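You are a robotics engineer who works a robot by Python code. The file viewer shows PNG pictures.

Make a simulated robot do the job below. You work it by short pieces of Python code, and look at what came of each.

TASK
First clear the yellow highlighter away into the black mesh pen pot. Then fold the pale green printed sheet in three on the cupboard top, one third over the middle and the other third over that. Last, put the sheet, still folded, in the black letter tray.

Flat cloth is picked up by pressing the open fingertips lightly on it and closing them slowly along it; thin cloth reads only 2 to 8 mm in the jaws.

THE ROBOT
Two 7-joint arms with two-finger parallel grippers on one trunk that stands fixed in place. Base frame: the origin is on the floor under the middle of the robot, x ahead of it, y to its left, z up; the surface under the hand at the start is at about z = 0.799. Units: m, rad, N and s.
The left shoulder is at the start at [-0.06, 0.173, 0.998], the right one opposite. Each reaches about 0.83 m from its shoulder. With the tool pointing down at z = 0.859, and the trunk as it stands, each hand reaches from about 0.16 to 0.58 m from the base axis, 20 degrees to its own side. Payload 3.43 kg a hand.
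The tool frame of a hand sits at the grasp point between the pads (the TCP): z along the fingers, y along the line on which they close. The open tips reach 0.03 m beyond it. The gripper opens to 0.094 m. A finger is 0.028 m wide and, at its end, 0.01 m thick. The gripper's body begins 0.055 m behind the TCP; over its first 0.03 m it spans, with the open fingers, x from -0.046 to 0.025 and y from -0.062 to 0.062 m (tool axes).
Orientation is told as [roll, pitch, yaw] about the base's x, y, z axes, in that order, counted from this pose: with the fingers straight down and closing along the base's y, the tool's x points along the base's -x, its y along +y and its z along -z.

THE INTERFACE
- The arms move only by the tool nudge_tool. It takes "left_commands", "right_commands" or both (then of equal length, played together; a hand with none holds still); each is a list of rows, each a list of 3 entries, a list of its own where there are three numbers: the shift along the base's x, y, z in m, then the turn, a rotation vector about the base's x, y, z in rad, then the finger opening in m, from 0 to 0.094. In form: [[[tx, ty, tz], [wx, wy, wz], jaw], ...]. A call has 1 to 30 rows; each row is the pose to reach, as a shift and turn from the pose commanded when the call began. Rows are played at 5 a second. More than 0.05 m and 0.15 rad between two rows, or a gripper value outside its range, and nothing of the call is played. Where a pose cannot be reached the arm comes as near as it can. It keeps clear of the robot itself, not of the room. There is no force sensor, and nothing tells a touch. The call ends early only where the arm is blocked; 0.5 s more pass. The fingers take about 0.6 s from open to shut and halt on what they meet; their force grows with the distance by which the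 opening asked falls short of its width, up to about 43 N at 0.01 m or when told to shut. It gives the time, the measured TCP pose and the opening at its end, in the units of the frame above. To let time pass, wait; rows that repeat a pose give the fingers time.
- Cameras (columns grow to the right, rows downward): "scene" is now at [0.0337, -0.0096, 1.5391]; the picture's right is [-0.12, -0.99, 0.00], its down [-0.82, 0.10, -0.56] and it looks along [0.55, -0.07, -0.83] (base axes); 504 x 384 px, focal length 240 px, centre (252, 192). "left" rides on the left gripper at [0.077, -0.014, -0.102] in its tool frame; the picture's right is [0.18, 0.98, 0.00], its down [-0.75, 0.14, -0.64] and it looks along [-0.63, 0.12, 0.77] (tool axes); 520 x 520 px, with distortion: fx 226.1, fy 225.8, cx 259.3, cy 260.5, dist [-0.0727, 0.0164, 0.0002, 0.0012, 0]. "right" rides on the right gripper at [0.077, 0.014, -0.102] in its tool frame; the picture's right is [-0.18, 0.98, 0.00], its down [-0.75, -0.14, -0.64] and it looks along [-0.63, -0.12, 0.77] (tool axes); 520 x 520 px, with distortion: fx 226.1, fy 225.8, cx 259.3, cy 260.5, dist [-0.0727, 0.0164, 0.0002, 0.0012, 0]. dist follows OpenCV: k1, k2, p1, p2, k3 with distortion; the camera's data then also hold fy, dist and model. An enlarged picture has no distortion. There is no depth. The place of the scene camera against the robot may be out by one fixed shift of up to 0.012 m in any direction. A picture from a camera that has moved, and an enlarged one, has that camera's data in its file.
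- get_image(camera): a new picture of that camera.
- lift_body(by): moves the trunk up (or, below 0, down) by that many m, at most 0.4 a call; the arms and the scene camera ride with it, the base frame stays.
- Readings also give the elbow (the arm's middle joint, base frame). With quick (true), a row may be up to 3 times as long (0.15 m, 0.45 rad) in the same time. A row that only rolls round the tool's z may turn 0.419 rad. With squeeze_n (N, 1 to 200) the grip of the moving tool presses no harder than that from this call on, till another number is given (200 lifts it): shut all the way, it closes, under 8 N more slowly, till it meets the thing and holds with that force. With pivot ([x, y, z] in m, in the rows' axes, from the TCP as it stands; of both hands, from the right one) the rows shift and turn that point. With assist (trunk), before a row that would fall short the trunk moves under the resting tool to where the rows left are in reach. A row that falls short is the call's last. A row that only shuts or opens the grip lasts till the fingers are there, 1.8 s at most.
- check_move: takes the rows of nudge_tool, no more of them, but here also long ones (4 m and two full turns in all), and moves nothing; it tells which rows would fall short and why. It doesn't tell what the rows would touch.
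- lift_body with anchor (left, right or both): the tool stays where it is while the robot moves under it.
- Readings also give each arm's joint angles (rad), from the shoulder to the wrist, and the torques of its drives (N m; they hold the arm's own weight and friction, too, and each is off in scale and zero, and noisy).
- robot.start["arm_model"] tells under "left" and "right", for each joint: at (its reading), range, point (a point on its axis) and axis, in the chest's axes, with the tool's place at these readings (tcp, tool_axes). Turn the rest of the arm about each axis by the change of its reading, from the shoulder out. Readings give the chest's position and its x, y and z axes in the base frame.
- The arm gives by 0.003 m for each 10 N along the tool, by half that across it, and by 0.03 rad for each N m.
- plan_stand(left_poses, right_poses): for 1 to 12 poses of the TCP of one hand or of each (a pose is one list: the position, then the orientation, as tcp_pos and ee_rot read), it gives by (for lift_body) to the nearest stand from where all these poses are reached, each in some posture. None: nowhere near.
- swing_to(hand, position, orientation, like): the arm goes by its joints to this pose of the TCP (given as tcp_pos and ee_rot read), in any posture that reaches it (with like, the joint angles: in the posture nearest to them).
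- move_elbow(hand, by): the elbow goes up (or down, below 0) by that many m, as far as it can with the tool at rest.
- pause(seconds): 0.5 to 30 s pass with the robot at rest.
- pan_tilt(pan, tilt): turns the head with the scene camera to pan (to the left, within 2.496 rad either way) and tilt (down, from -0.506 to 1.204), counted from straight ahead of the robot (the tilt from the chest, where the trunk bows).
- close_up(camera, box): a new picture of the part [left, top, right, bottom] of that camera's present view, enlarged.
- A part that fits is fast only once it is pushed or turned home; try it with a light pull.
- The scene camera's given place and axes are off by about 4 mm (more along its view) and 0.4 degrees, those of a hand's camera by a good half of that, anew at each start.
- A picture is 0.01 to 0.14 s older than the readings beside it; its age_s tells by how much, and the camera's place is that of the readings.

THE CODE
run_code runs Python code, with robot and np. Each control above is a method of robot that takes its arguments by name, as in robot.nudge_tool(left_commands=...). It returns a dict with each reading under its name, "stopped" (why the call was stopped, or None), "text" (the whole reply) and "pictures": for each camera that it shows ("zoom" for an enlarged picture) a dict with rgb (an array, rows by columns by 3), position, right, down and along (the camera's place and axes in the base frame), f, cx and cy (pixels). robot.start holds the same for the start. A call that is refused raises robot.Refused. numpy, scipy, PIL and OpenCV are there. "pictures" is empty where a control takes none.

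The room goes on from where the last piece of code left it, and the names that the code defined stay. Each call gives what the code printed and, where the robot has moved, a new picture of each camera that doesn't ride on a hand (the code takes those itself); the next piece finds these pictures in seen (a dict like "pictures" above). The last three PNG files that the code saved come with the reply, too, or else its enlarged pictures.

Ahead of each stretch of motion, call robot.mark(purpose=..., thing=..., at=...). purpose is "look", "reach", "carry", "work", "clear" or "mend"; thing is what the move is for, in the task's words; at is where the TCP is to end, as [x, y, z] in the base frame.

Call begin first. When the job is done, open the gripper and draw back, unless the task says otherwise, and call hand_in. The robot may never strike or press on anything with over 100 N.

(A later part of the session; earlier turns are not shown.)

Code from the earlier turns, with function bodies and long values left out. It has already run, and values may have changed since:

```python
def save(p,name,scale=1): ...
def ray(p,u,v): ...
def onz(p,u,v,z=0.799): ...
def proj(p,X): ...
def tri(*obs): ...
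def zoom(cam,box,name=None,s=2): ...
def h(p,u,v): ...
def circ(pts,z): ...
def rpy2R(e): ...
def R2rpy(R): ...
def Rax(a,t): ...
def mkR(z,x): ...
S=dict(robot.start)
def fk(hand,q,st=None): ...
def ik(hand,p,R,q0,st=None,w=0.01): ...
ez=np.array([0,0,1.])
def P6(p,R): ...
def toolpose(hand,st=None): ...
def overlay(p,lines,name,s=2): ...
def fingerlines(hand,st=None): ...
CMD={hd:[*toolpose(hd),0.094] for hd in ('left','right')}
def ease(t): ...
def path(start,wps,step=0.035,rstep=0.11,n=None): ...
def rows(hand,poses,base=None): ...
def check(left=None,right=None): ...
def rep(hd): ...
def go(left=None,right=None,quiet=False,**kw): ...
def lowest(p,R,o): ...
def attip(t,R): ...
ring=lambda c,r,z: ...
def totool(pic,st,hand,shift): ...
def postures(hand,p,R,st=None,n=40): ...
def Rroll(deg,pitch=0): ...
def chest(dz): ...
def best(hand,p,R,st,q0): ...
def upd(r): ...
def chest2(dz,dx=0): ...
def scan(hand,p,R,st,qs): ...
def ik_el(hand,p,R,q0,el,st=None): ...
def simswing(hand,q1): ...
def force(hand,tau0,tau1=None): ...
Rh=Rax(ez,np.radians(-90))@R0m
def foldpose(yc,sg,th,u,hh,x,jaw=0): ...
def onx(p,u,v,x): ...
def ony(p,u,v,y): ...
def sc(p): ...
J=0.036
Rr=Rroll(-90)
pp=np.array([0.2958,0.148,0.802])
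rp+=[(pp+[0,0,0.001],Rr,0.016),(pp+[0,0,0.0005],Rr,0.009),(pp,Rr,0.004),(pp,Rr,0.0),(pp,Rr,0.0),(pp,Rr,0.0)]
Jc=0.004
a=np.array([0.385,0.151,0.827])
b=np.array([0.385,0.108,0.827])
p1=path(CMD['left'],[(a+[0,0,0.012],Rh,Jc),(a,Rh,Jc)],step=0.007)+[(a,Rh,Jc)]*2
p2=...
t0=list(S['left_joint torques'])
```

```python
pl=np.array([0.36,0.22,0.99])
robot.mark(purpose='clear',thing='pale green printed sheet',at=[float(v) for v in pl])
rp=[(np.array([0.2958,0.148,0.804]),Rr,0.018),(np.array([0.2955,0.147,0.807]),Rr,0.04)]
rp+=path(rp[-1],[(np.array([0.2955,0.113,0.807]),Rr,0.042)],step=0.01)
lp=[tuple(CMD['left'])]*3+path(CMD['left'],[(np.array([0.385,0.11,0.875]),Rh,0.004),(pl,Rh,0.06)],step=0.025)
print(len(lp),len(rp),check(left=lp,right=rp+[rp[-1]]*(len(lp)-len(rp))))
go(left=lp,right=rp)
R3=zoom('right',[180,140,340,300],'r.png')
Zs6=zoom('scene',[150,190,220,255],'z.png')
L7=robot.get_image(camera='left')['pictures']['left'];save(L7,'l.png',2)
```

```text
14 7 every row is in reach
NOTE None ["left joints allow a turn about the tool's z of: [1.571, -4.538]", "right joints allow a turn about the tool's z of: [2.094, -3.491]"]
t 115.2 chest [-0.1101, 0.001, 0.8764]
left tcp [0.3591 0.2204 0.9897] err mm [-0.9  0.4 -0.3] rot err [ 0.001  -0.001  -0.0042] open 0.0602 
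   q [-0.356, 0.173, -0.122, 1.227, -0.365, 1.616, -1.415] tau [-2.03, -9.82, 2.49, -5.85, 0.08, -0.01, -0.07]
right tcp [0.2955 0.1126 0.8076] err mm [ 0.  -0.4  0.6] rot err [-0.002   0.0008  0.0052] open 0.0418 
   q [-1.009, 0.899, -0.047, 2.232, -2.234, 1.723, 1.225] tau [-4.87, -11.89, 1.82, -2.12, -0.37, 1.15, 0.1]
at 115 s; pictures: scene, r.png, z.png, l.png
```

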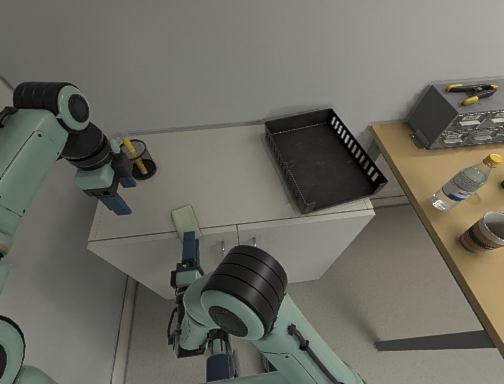

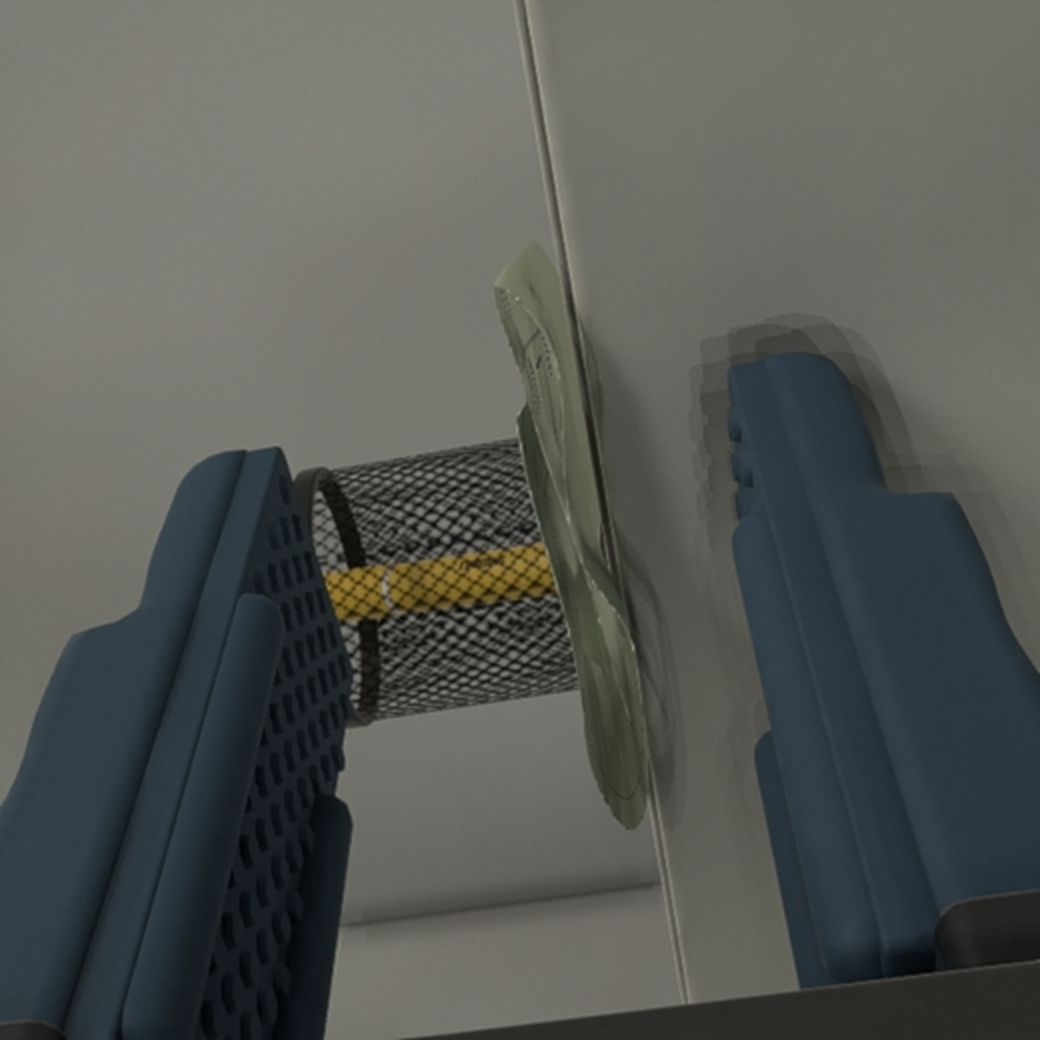

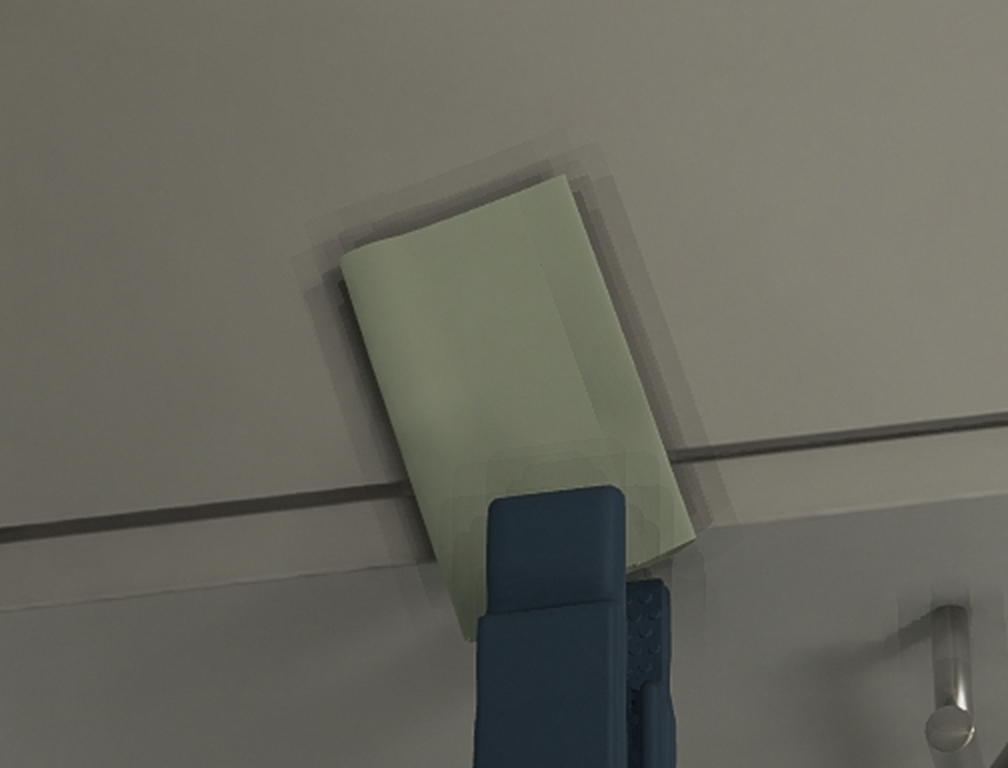

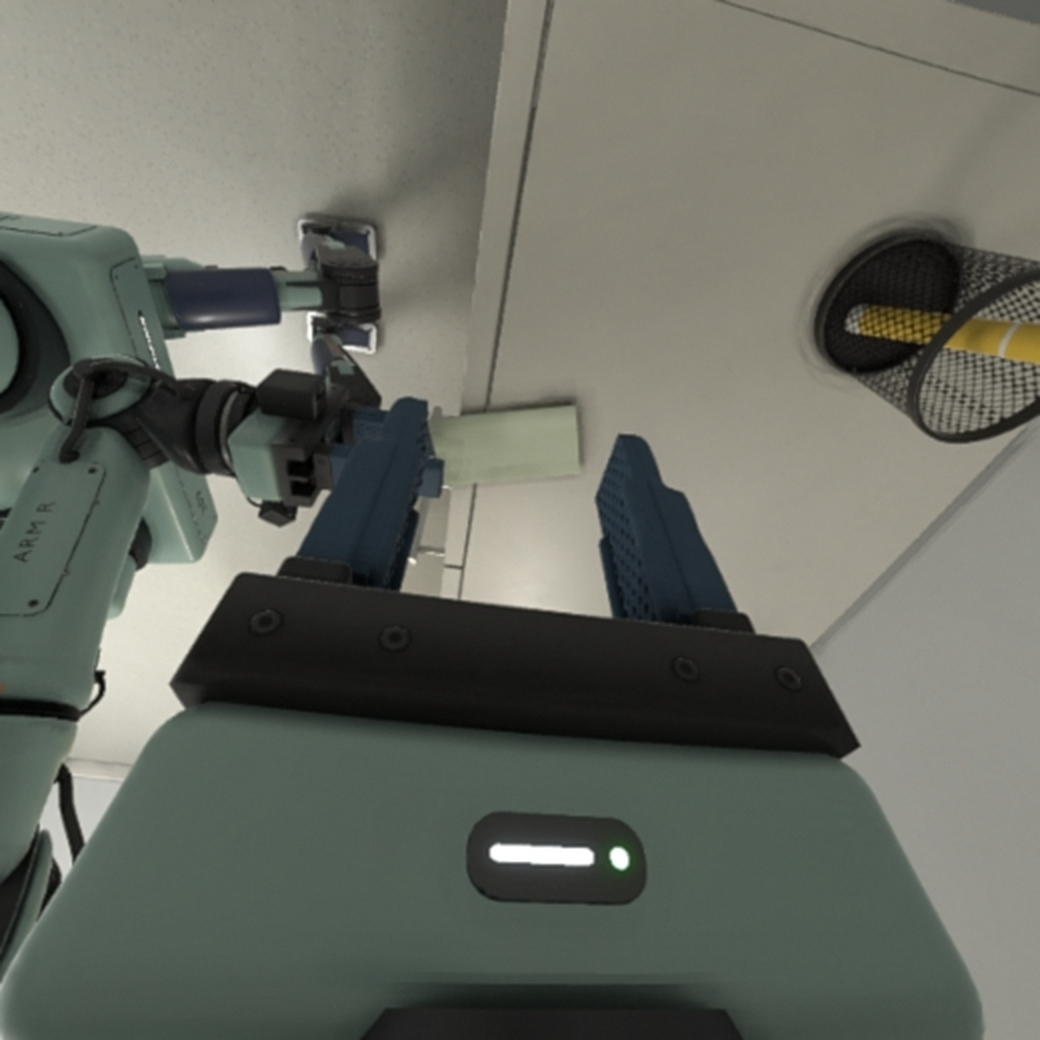

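```python
Zc=sc(Zs6)
K=[tri(h(Zc,695,538),h(R3,496,288))[0],tri(h(Zc,471,641),h(R3,629,829))[0],onz(*h(Zc,342,260),0.804),onz(*h(Zc,566,175),0.805)]
print(np.array(K))
Ts=sc(zoom('scene',[255,100,395,222],'z.png'))
print(robot.close_up(camera='left',box=[205,190,305,255])['pictures']['zoom']['rgb'].shape)
Lp=zoom('left',[205,175,305,275],'l.png')
```

```text
[[0.3238 0.0856 0.8042]
 [0.3068 0.1381 0.7999]
 [0.4068 0.1727 0.804 ]
 [0.4238 0.1189 0.805 ]]
(520, 520, 3)
at 115 s; pictures: z.png, l.png
```

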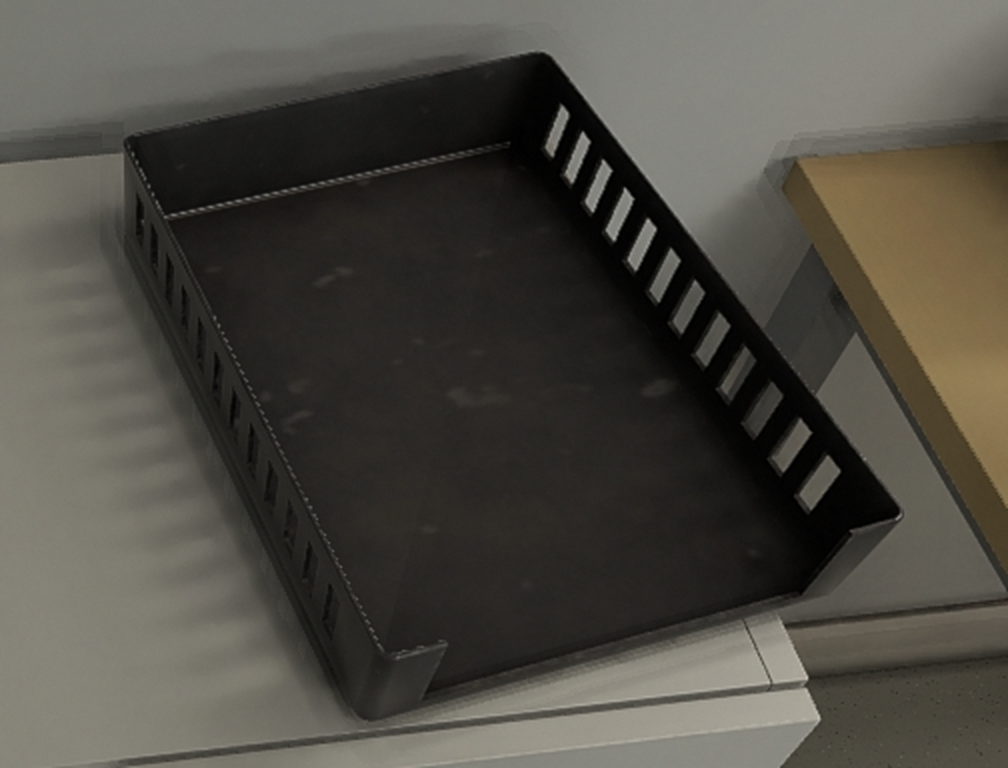

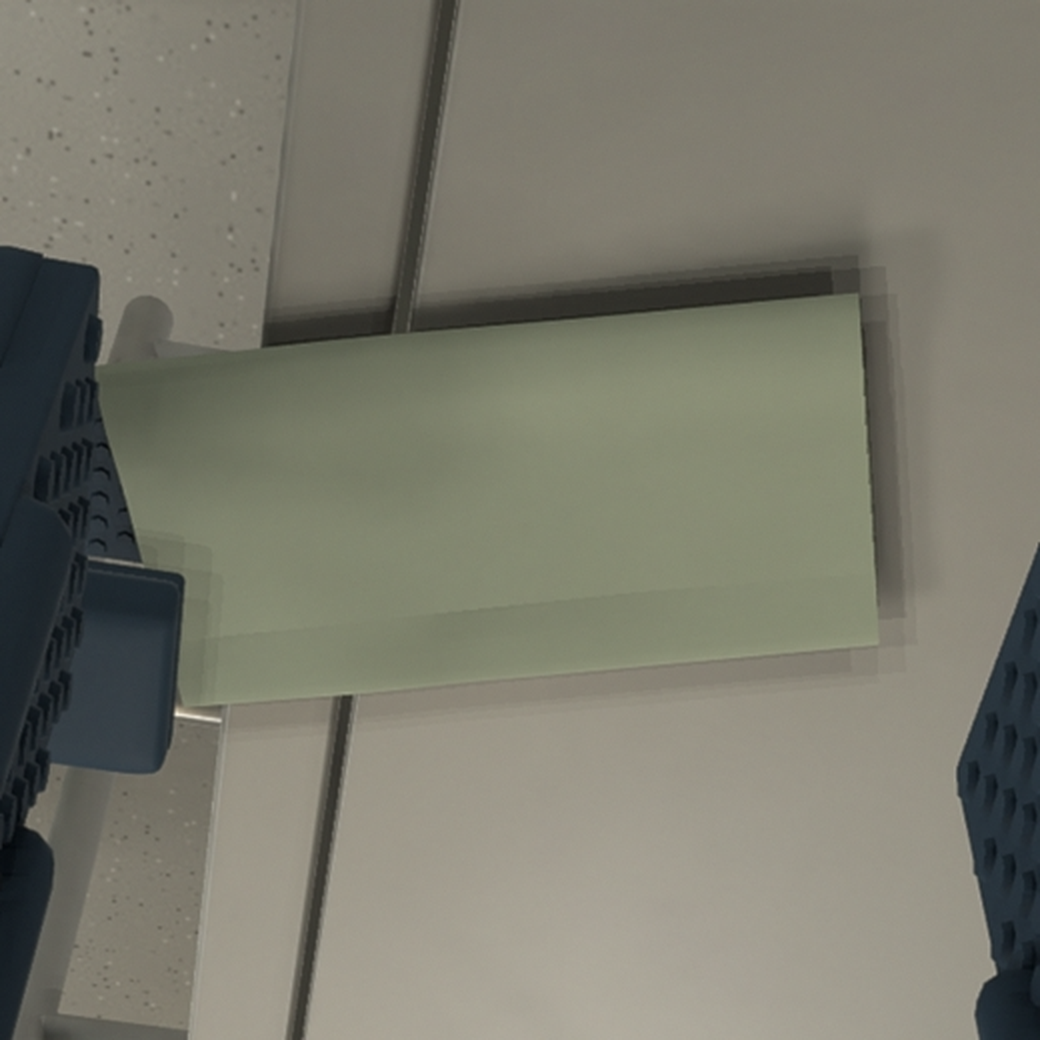

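```python
for n_,q,z in [('near left bottom',(366,720),.799),('lip left',(425,700),.801),('lip right',(800,598),.801),('post L top',(445,642),.864),('post R top',(852,530),.864),('near left top',(385,657),.864),('near right top',(902,514),.864),('far left top',(126,140),.864),('far right top',(542,53),.864),('floor far right',(512,146),.803)]:
    print(n_,onz(*h(Ts,*q),z))
pp=np.array([0.2958,0.1245,0.803])
Kt=[(k-pp) for k in K]   # packet corners from the TCP, hand level
def Rc(pitch,yaw): return Rax(ez,np.radians(yaw))@Rroll(-90,pitch)
def corners(p,R): return np.array([p+R@Rr.T@k for k in Kt])
Rt=Rc(22,-5)
pt=np.array([0.415,-0.305,0.85]);c=corners(pt,Rt);pt[2]+=0.8035-c[:,2].min();print(pt,corners(pt,Rt))
W=[(pp+[0.005,-0.005,0.05],Rc(0,0),0),(np.array([0.37,0.0,0.925]),Rc(8,0),0),(np.array([0.41,-0.17,0.945]),Rc(16,-3),0),(np.array([0.415,-0.29,0.92]),Rc(21,-5),0),(pt,Rt,0)]
print(check(right=[(pp,Rr,0)]+W))
tipL=pt+Rt@np.array([0,0.01,0.03])
def rel(pitch,o,d=np.zeros(3)):
    R=Rc(pitch,-5);return (tipL+d-R@np.array([0,o/2,0.03]),R,o)
RW=[rel(22,0.02),rel(40,0.045,np.array([0,0,-0.01])),rel(58,0.06,np.array([-0.004,0,-0.016])),rel(58,0.06,np.array([-0.03,0,0.0])),rel(60,0.06,np.array([-0.08,0,0.12]))]
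print(tipL,[r[0] for r in RW]);print(check(right=[(pp,Rr,0)]+W+RW))
```

```text
near left bottom [ 0.3556 -0.2032  0.799 ]
lip left [ 0.3615 -0.232   0.801 ]
lip right [ 0.3941 -0.4257  0.801 ]
post L top [ 0.3549 -0.2255  0.864 ]
post R top [ 0.3896 -0.4207  0.864 ]
near left top [ 0.3508 -0.1984  0.864 ]
near right top [ 0.3953 -0.4466  0.864 ]
far left top [ 0.6856 -0.1398  0.864 ]
far right top [ 0.7298 -0.3853  0.864 ]
floor far right [ 0.7238 -0.382   0.803 ]
[ 0.415  -0.305   0.8496] [[ 0.4379 -0.3461  0.8402]
 [ 0.4252 -0.2923  0.8426]
 [ 0.5221 -0.2659  0.8089]
 [ 0.5335 -0.321   0.8035]]
every row is in reach
[ 0.439  -0.3071  0.8291] [array([ 0.415 , -0.305 ,  0.8496]), array([ 0.4305, -0.3064,  0.8556]), array([ 0.4445, -0.3079,  0.8544]), array([ 0.4185, -0.3079,  0.8704]), array([ 0.3699, -0.3081,  0.9901])]
every row is in reach
at 115 s; pictures: scene
```

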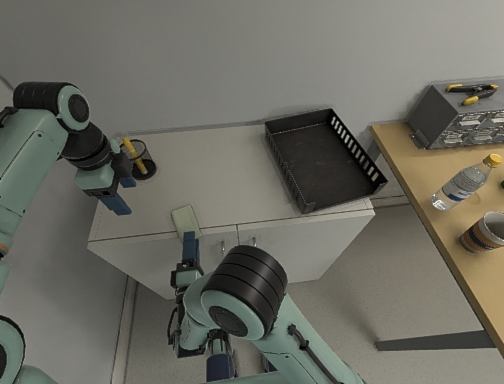

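```python
robot.mark(purpose='reach',thing='pale green printed sheet',at=[float(v) for v in pp])
rp=[(np.array([0.2956,0.116,0.806]),Rr,0.034),(np.array([0.2958,0.122,0.804]),Rr,0.026),(pp,Rr,0.018),(pp-[0,0,0.0005],Rr,0.01),(pp-[0,0,0.0005],Rr,0.003)]+[(pp-[0,0,0.0005],Rr,0.0)]*3
go(right=rp,squeeze_n=15)
if 0.0005<S['right_opening']<0.006:
    robot.mark(purpose='carry',thing='pale green printed sheet',at=[float(v) for v in pt])
    go(right=path(CMD['right'],[(pp+[0.003,-0.003,0.035],Rr,0)],step=0.012))
R3=zoom('right',[180,140,340,300],'r.png')
Zs6=zoom('scene',[150,180,230,255],'z.png')
```

```text
NOTE None ["right joints allow a turn about the tool's z of: [2.094, -3.665]"]
t 118.5 chest [-0.1101, 0.001, 0.8764]
right tcp [0.2947 0.1231 0.8009] err mm [-1.1 -1.4 -1.6] rot err [-0.002   0.0008  0.0032] open 0.002 
   q [-1.016, 0.93, -0.04, 2.19, -2.224, 1.721, 1.213] tau [-4.93, -12.07, 1.85, -2.22, -0.36, 1.14, 0.08]
NOTE None ["right joints allow a turn about the tool's z of: [2.094, -3.491]"]
t 120.1 chest [-0.1101, 0.001, 0.8764]
right tcp [0.2995 0.1216 0.8383] err mm [0.7 0.1 0.3] rot err [-0.002   0.0008  0.0032] open 0.002 
   q [-1.033, 0.82, -0.031, 2.211, -2.213, 1.676, 1.136] tau [-4.88, -11.95, 1.82, -2.46, -0.48, 1.11, 0.05]
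at 120 s; pictures: scene, r.png, z.png
```

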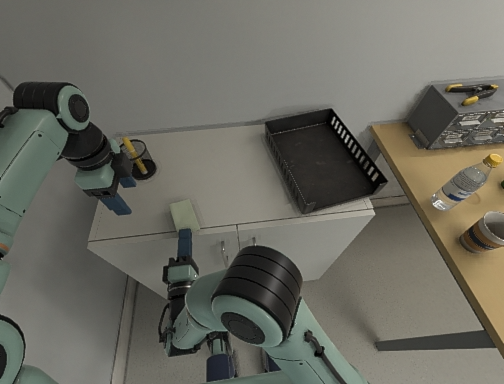

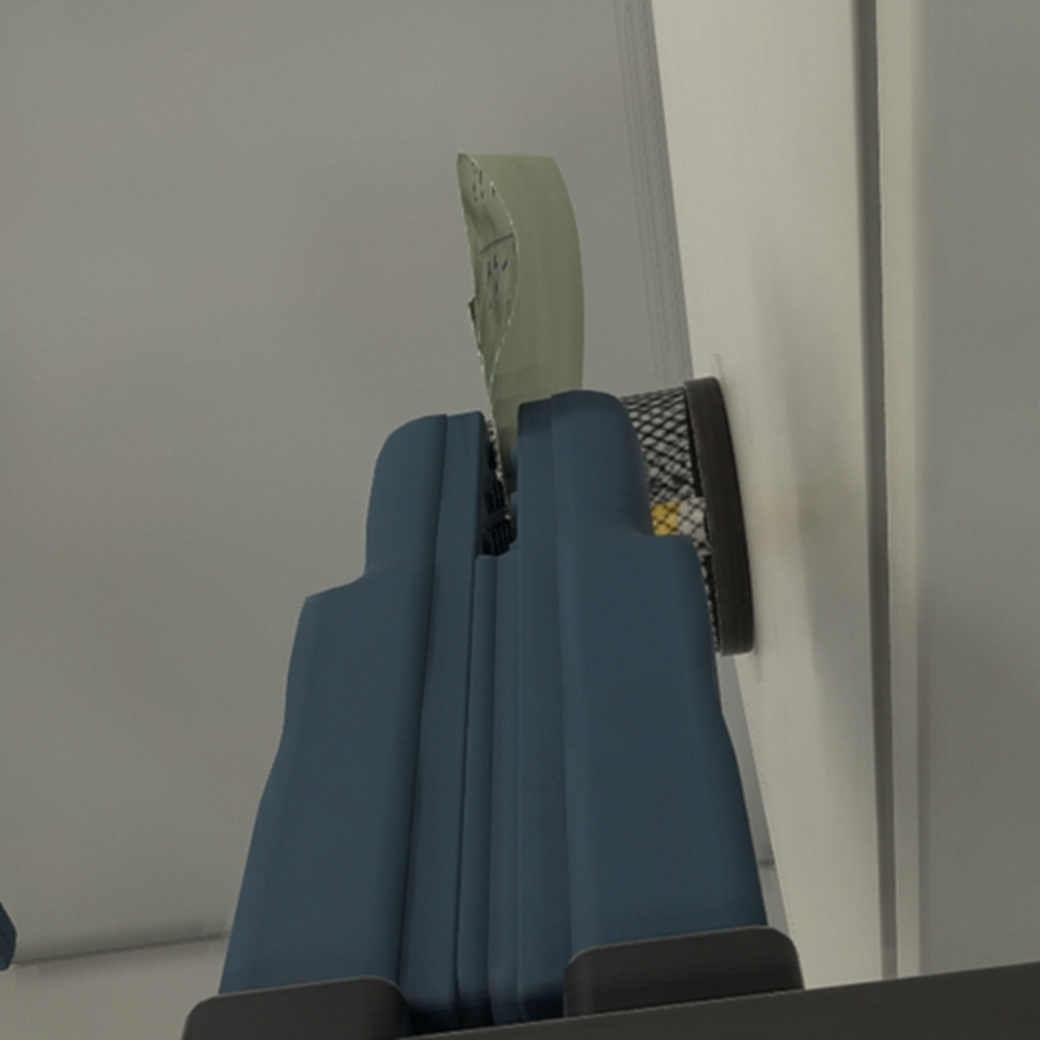

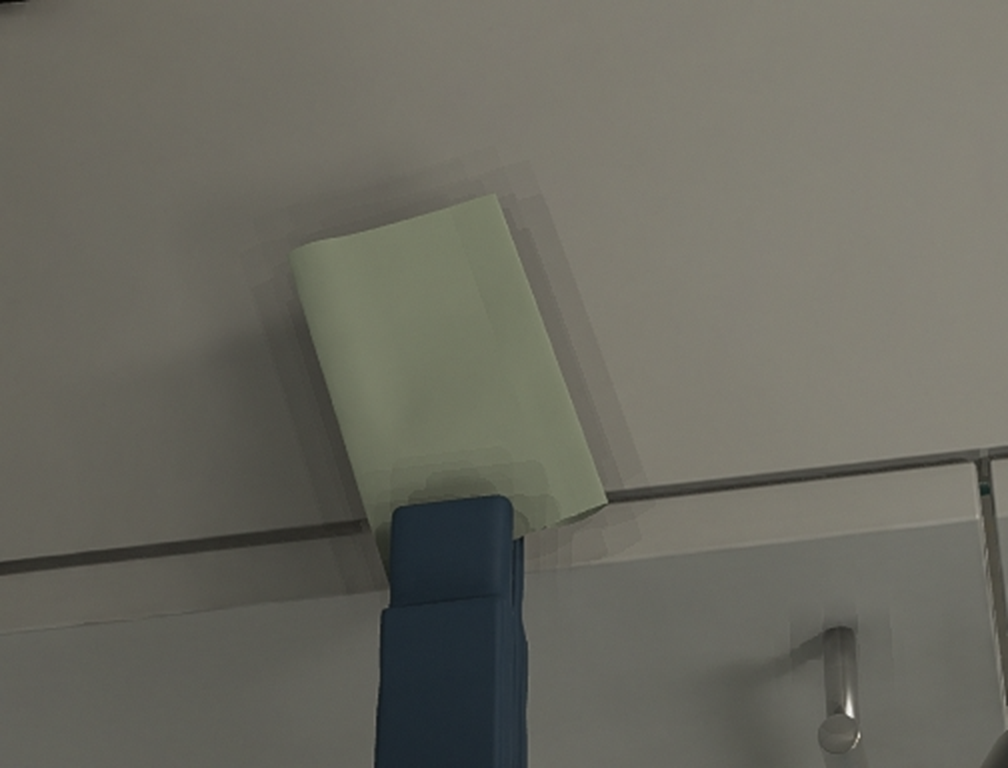

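```python
Zc=sc(Zs6);p_,R_=toolpose('right')
k1=tri(h(Zc,496,195),h(R3,555,158));k0=tri(h(Zc,607,505),h(R3,459,154));print(k1,k0,p_)
dz=k1[0][2]-p_[2];print(dz)
Kt=[k0[0]-p_,Kt[1],np.array([Kt[2][0],Kt[2][1],dz-0.003]),k1[0]-p_-[0,0,0.003]]
for pitch in (18,22):
    Rt=Rc(pitch,-5);pt=np.array([0.415,-0.305,0.85]);c=corners(pt,Rt);pt[2]+=0.803-c[:,2].min();print(pitch,pt,'body',pt+Rt@np.array([0,0.062,-0.055]))
```

```text
(array([0.4278, 0.114 , 0.8308]), [0.0024, 0.0024]) (array([0.3267, 0.0826, 0.8363]), [0.0025, 0.0025]) [0.2995 0.1216 0.8383]
-0.007464144420223362
18 [ 0.415  -0.305   0.8526] body [ 0.3438 -0.2988  0.8106]
22 [ 0.415  -0.305   0.8608] body [ 0.3411 -0.2985  0.8239]
at 120 s; pictures: none, as the robot has not moved
```

```python
Rt=Rc(18,-5);pt=np.array([0.418,-0.308,0.8515])
W=[(np.array([0.36,0.02,0.915]),Rc(6,0),0),(np.array([0.41,-0.17,0.945]),Rc(14,-3),0),(np.array([0.418,-0.295,0.915]),Rc(17,-5),0),(pt,Rt,0)]
pth=path(CMD['right'],W,step=0.024);print(len(pth),check(right=pth))
robot.mark(purpose='carry',thing='pale green printed sheet',at=[float(v) for v in pt])
go(right=pth);print(S['right_elbow'])
R3=robot.get_image(camera='right')['pictures']['right'];save(R3,'r.png',2)
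Zs6=zoom('scene',[270,120,390,225],'z.png')
```

```text
27 every row is in reach
NOTE None ["right joints allow a turn about the tool's z of: [3.665, -3.316]"]
t 126.1 chest [-0.1071, -0.0008, 0.8751]
right tcp [ 0.4199 -0.309   0.8516] err mm [ 1.9 -1.   0.1] rot err [ 0.001  -0.0004  0.0015] open 0.002 
   q [-1.583, -0.585, -1.529, 2.264, -2.852, 0.717, 0.436] tau [-1.05, 8.06, 6.24, -2.67, -0.67, 0.45, 0.03]
[-0.0009, -0.4319, 1.0515]
at 126 s; pictures: scene, r.png, z.png
```

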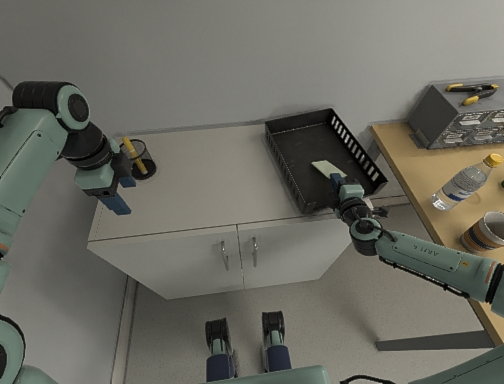

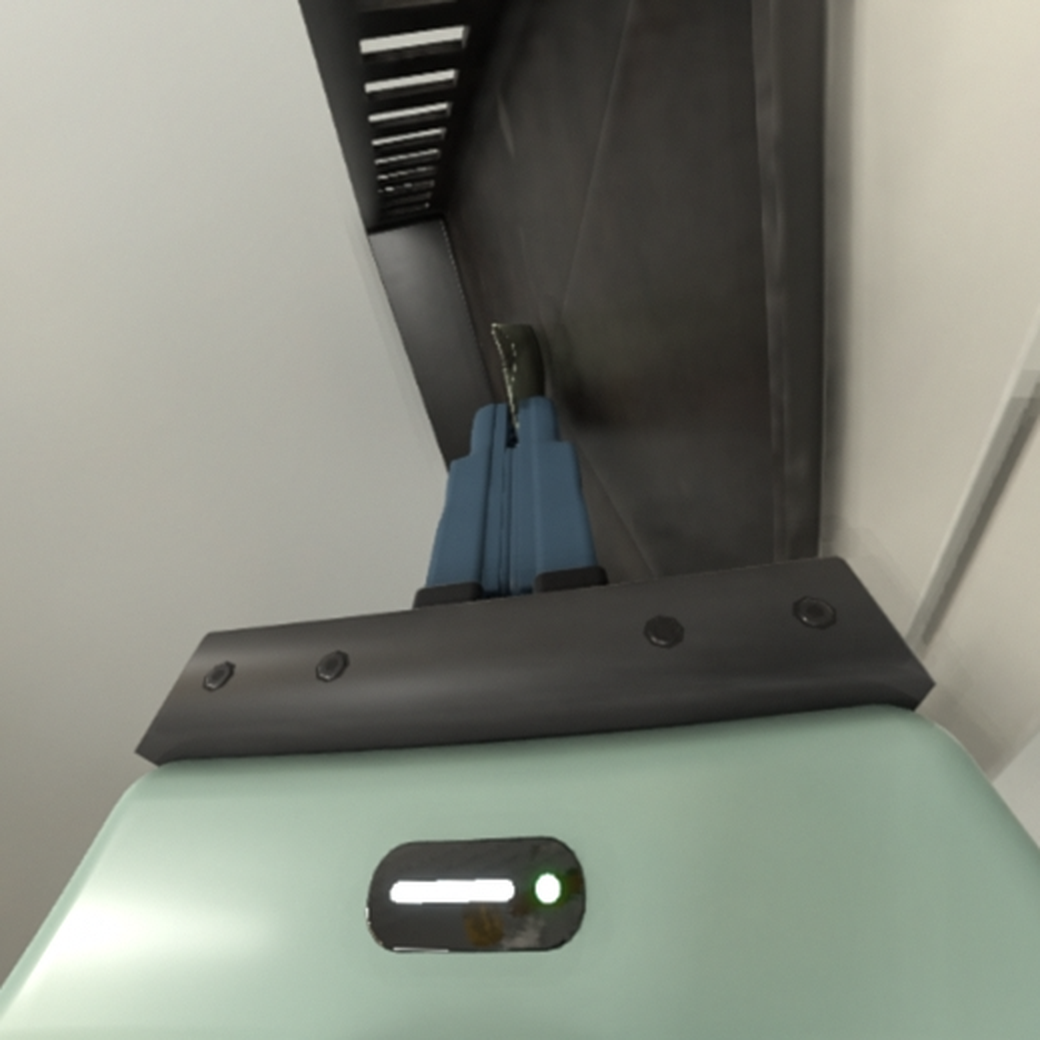

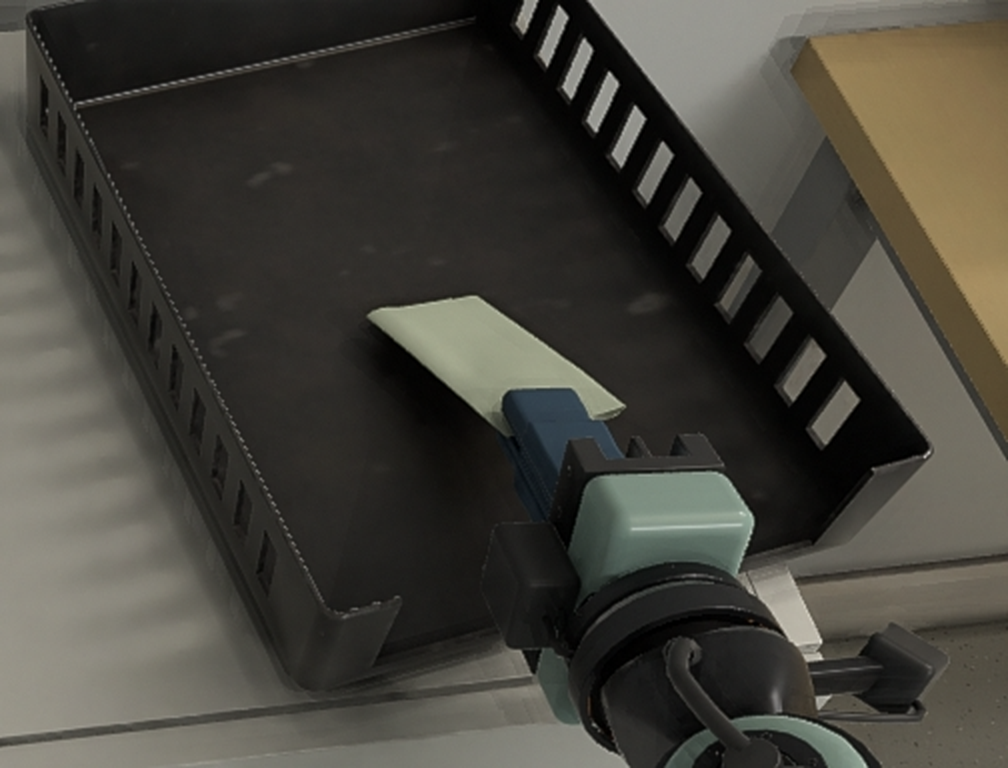

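```python
tip0=pt+Rt@np.array([0,0.001,0.03]);print(tip0)
def rel(pitch,o,d):
    R=Rc(pitch,-5);return (tip0+np.array(d)-R@np.array([0,o/2,0.03]),R,o)
RW=[rel(21,0.022,[0,0,-0.004]),rel(36,0.045,[0,0,-0.014]),rel(52,0.056,[-0.005,0,-0.023]),rel(54,0.056,[-0.028,0,-0.018])]
pth=path(CMD['right'],RW,step=0.008,rstep=0.07);print(len(pth),check(right=pth))
for p,R,j in pth[::2]: print(p,round(j,3),'finger low',round((p+R@np.array([0,j/2+0.013,0.03]))[2],3),'body',(p+R@np.array([0,0.062,-0.055]))[[0,2]])
```

```text
[ 0.4461 -0.3105  0.8413]
15 every row is in reach
[ 0.4187 -0.3081  0.8528] 0.004 finger low 0.829 body [0.3471 0.8114]
[ 0.4238 -0.3085  0.8593] 0.026 finger low 0.824 body [0.3494 0.8235]
[ 0.4308 -0.3091  0.8624] 0.039 finger low 0.819 body [0.3522 0.8368]
[ 0.4367 -0.3097  0.8629] 0.047 finger low 0.816 body [0.3555 0.8481]
[ 0.4425 -0.3104  0.8605] 0.054 finger low 0.811 body [0.3601 0.8567]
[ 0.4442 -0.3108  0.8593] 0.056 finger low 0.81 body [0.3618 0.8648]
[ 0.4306 -0.3109  0.8623] 0.056 finger low 0.814 body [0.3483 0.8697]
[ 0.4231 -0.3109  0.864 ] 0.056 finger low 0.816 body [0.3409 0.8721]
at 126 s; pictures: scene
```

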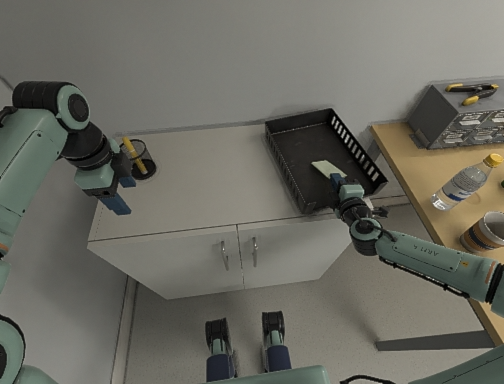

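```python
robot.mark(purpose='clear',thing='pale green printed sheet',at=[0.35,-0.31,1.0])
go(right=pth,squeeze_n=200);print(S['right_elbow'])
R3=robot.get_image(camera='right')['pictures']['right'];save(R3,'r.png',2)
Zs6=zoom('scene',[270,120,390,225],'z.png')
```

```text
NOTE None ["right joints allow a turn about the tool's z of: [4.189, -2.094]"]
t 130.1 chest [-0.1092, 0.0016, 0.8762]
right tcp [ 0.4232 -0.3133  0.8621] err mm [ 0.1 -2.4 -1.9] rot err [ 0.0038 -0.002   0.0035] open 0.0559 
   q [-1.726, -0.278, -1.628, 1.838, -1.054, 0.609, -0.976] tau [-1.69, 8.12, 5.31, -4.82, -0.13, -0.58, 0.04]
[0.0205, -0.3562, 1.1199]
at 130 s; pictures: scene, r.png, z.png
```

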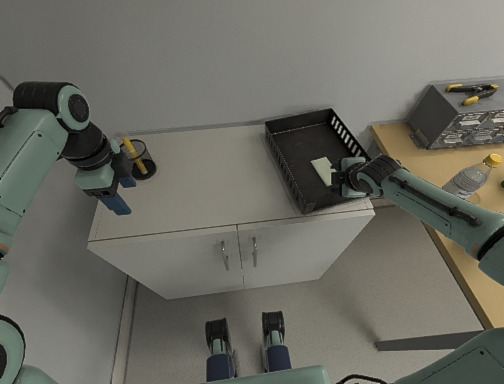

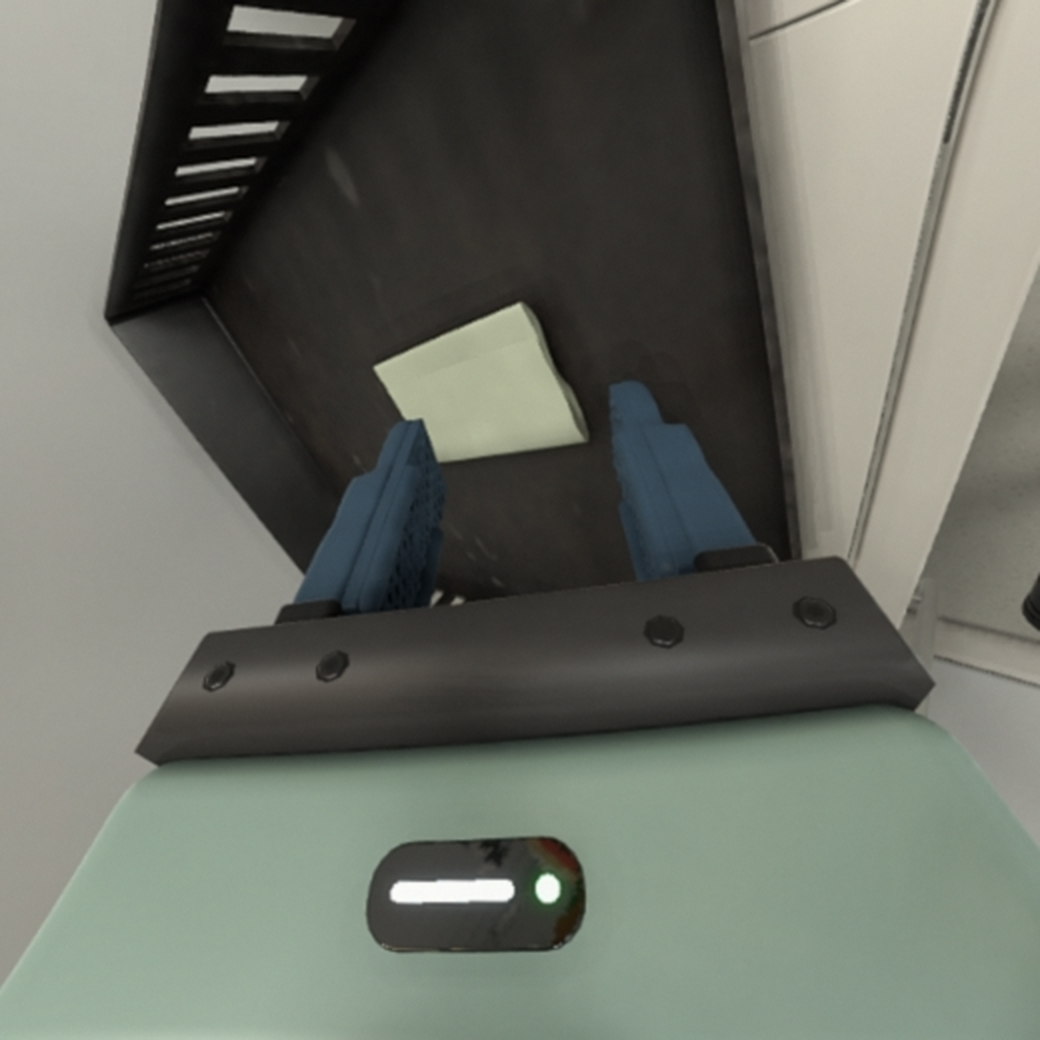

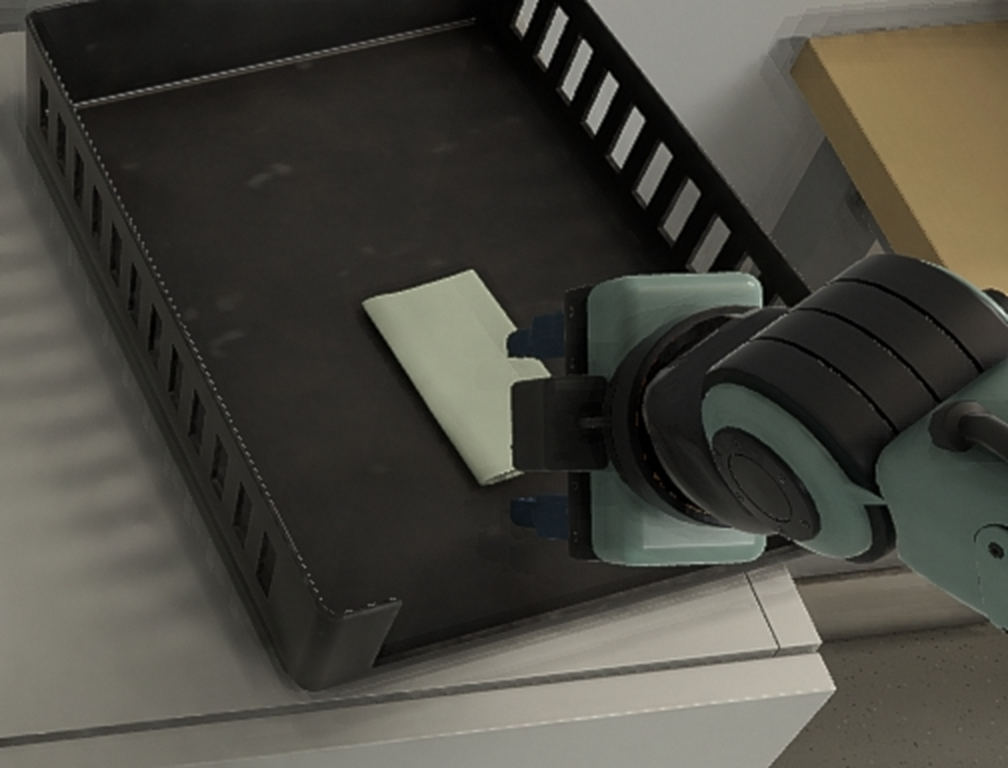

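```python
pz=np.array([0.34,-0.30,1.0])
robot.mark(purpose='clear',thing='pale green printed sheet',at=[float(v) for v in pz])
pth=path(CMD['right'],[(np.array([0.405,-0.31,0.91]),Rc(57,-5),0.065),(pz,Rc(65,-5),0.08)],step=0.028)
print(check(right=pth));go(right=pth)
Sf=zoom('scene',[85,95,400,300],'z.png')
Zs6=zoom('scene',[295,145,355,200],'l.png')
Rf_=robot.get_image(camera='right')['pictures']['right'];uv=proj(Rf_,[0.495,-0.305,0.805]);print(uv)
Rz=zoom('right',[int(uv[0]-45),int(uv[1]-45),int(uv[0]+45),int(uv[1]+45)],'r.png')
```

```text
every row is in reach
NOTE None ["right joints allow a turn about the tool's z of: [4.363, -2.094]"]
t 132.4 chest [-0.1092, 0.0016, 0.8767]
right tcp [ 0.3406 -0.3009  0.9987] err mm [ 0.6 -0.9 -1.3] rot err [-0.0023 -0.0035  0.0055] open 0.0799 
   q [-1.295, -0.377, -0.831, 1.651, -0.873, 1.299, -1.121] tau [-1.37, 4.82, 5.07, -4.66, -0.11, -0.48, 0.03]
[221.4662 161.045 ]
at 132 s; pictures: scene, z.png, l.png, r.png
```

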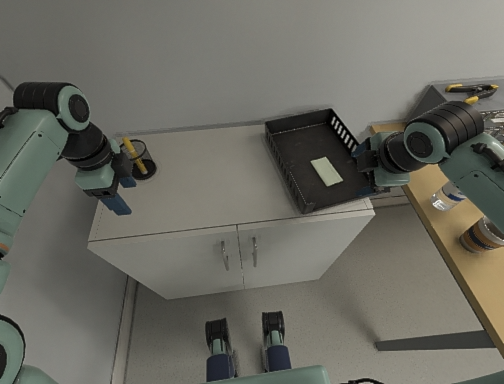

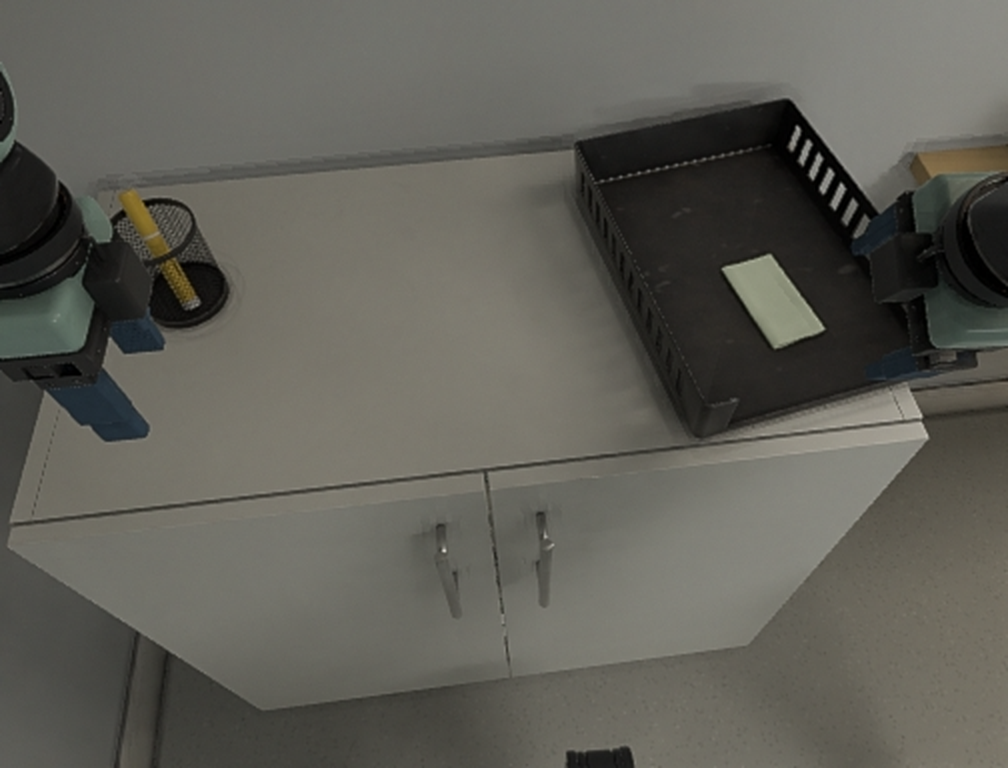

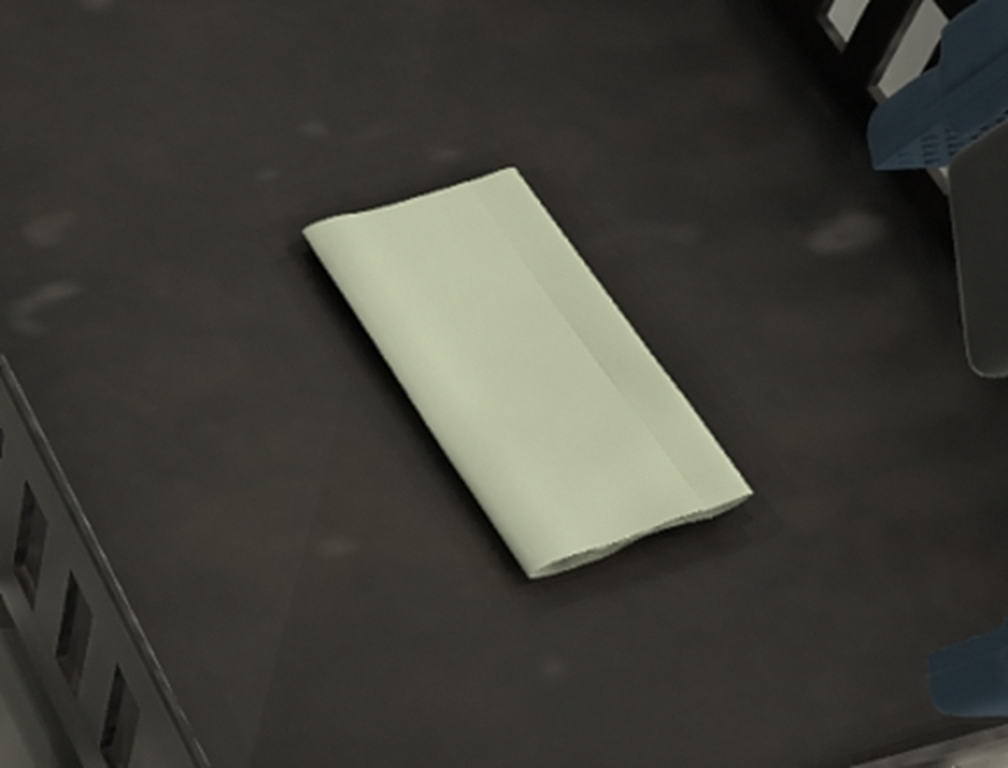

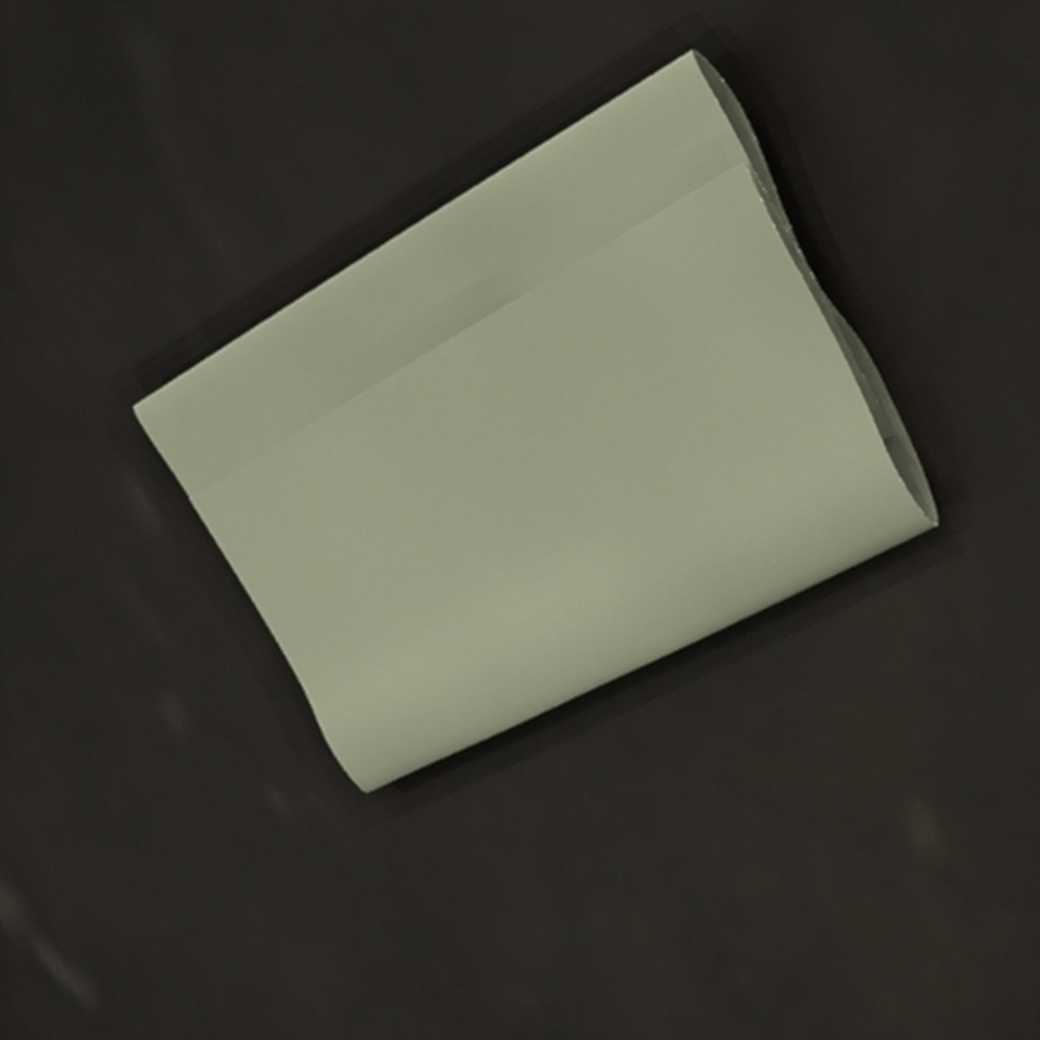

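```python
Zc=sc(Zs6)
P=[tri(h(Zc,*a),h(Rz,*b))[0] for a,b in (((752,492),(693,49)),((530,578),(938,524)),((303,231),(366,793)),((515,167),(133,407)))]
print(np.array(P),[round(float(np.linalg.norm(P[i]-P[i-1])),4) for i in range(4)])
print('flap edge to first crease',np.linalg.norm(onz(*h(Rz,748,163),0.81)-onz(*h(Rz,693,49),0.81)))
```

```text
[[ 0.4521 -0.3525  0.8071]
 [ 0.4379 -0.298   0.8038]
 [ 0.5425 -0.2736  0.805 ]
 [ 0.5569 -0.3299  0.8038]] [0.1073, 0.0564, 0.1074, 0.0582]
flap edge to first crease 0.012194042490208744
at 132 s; pictures: none, as the robot has not moved
```

Request:
hand_in()

```text
Handed in.
```

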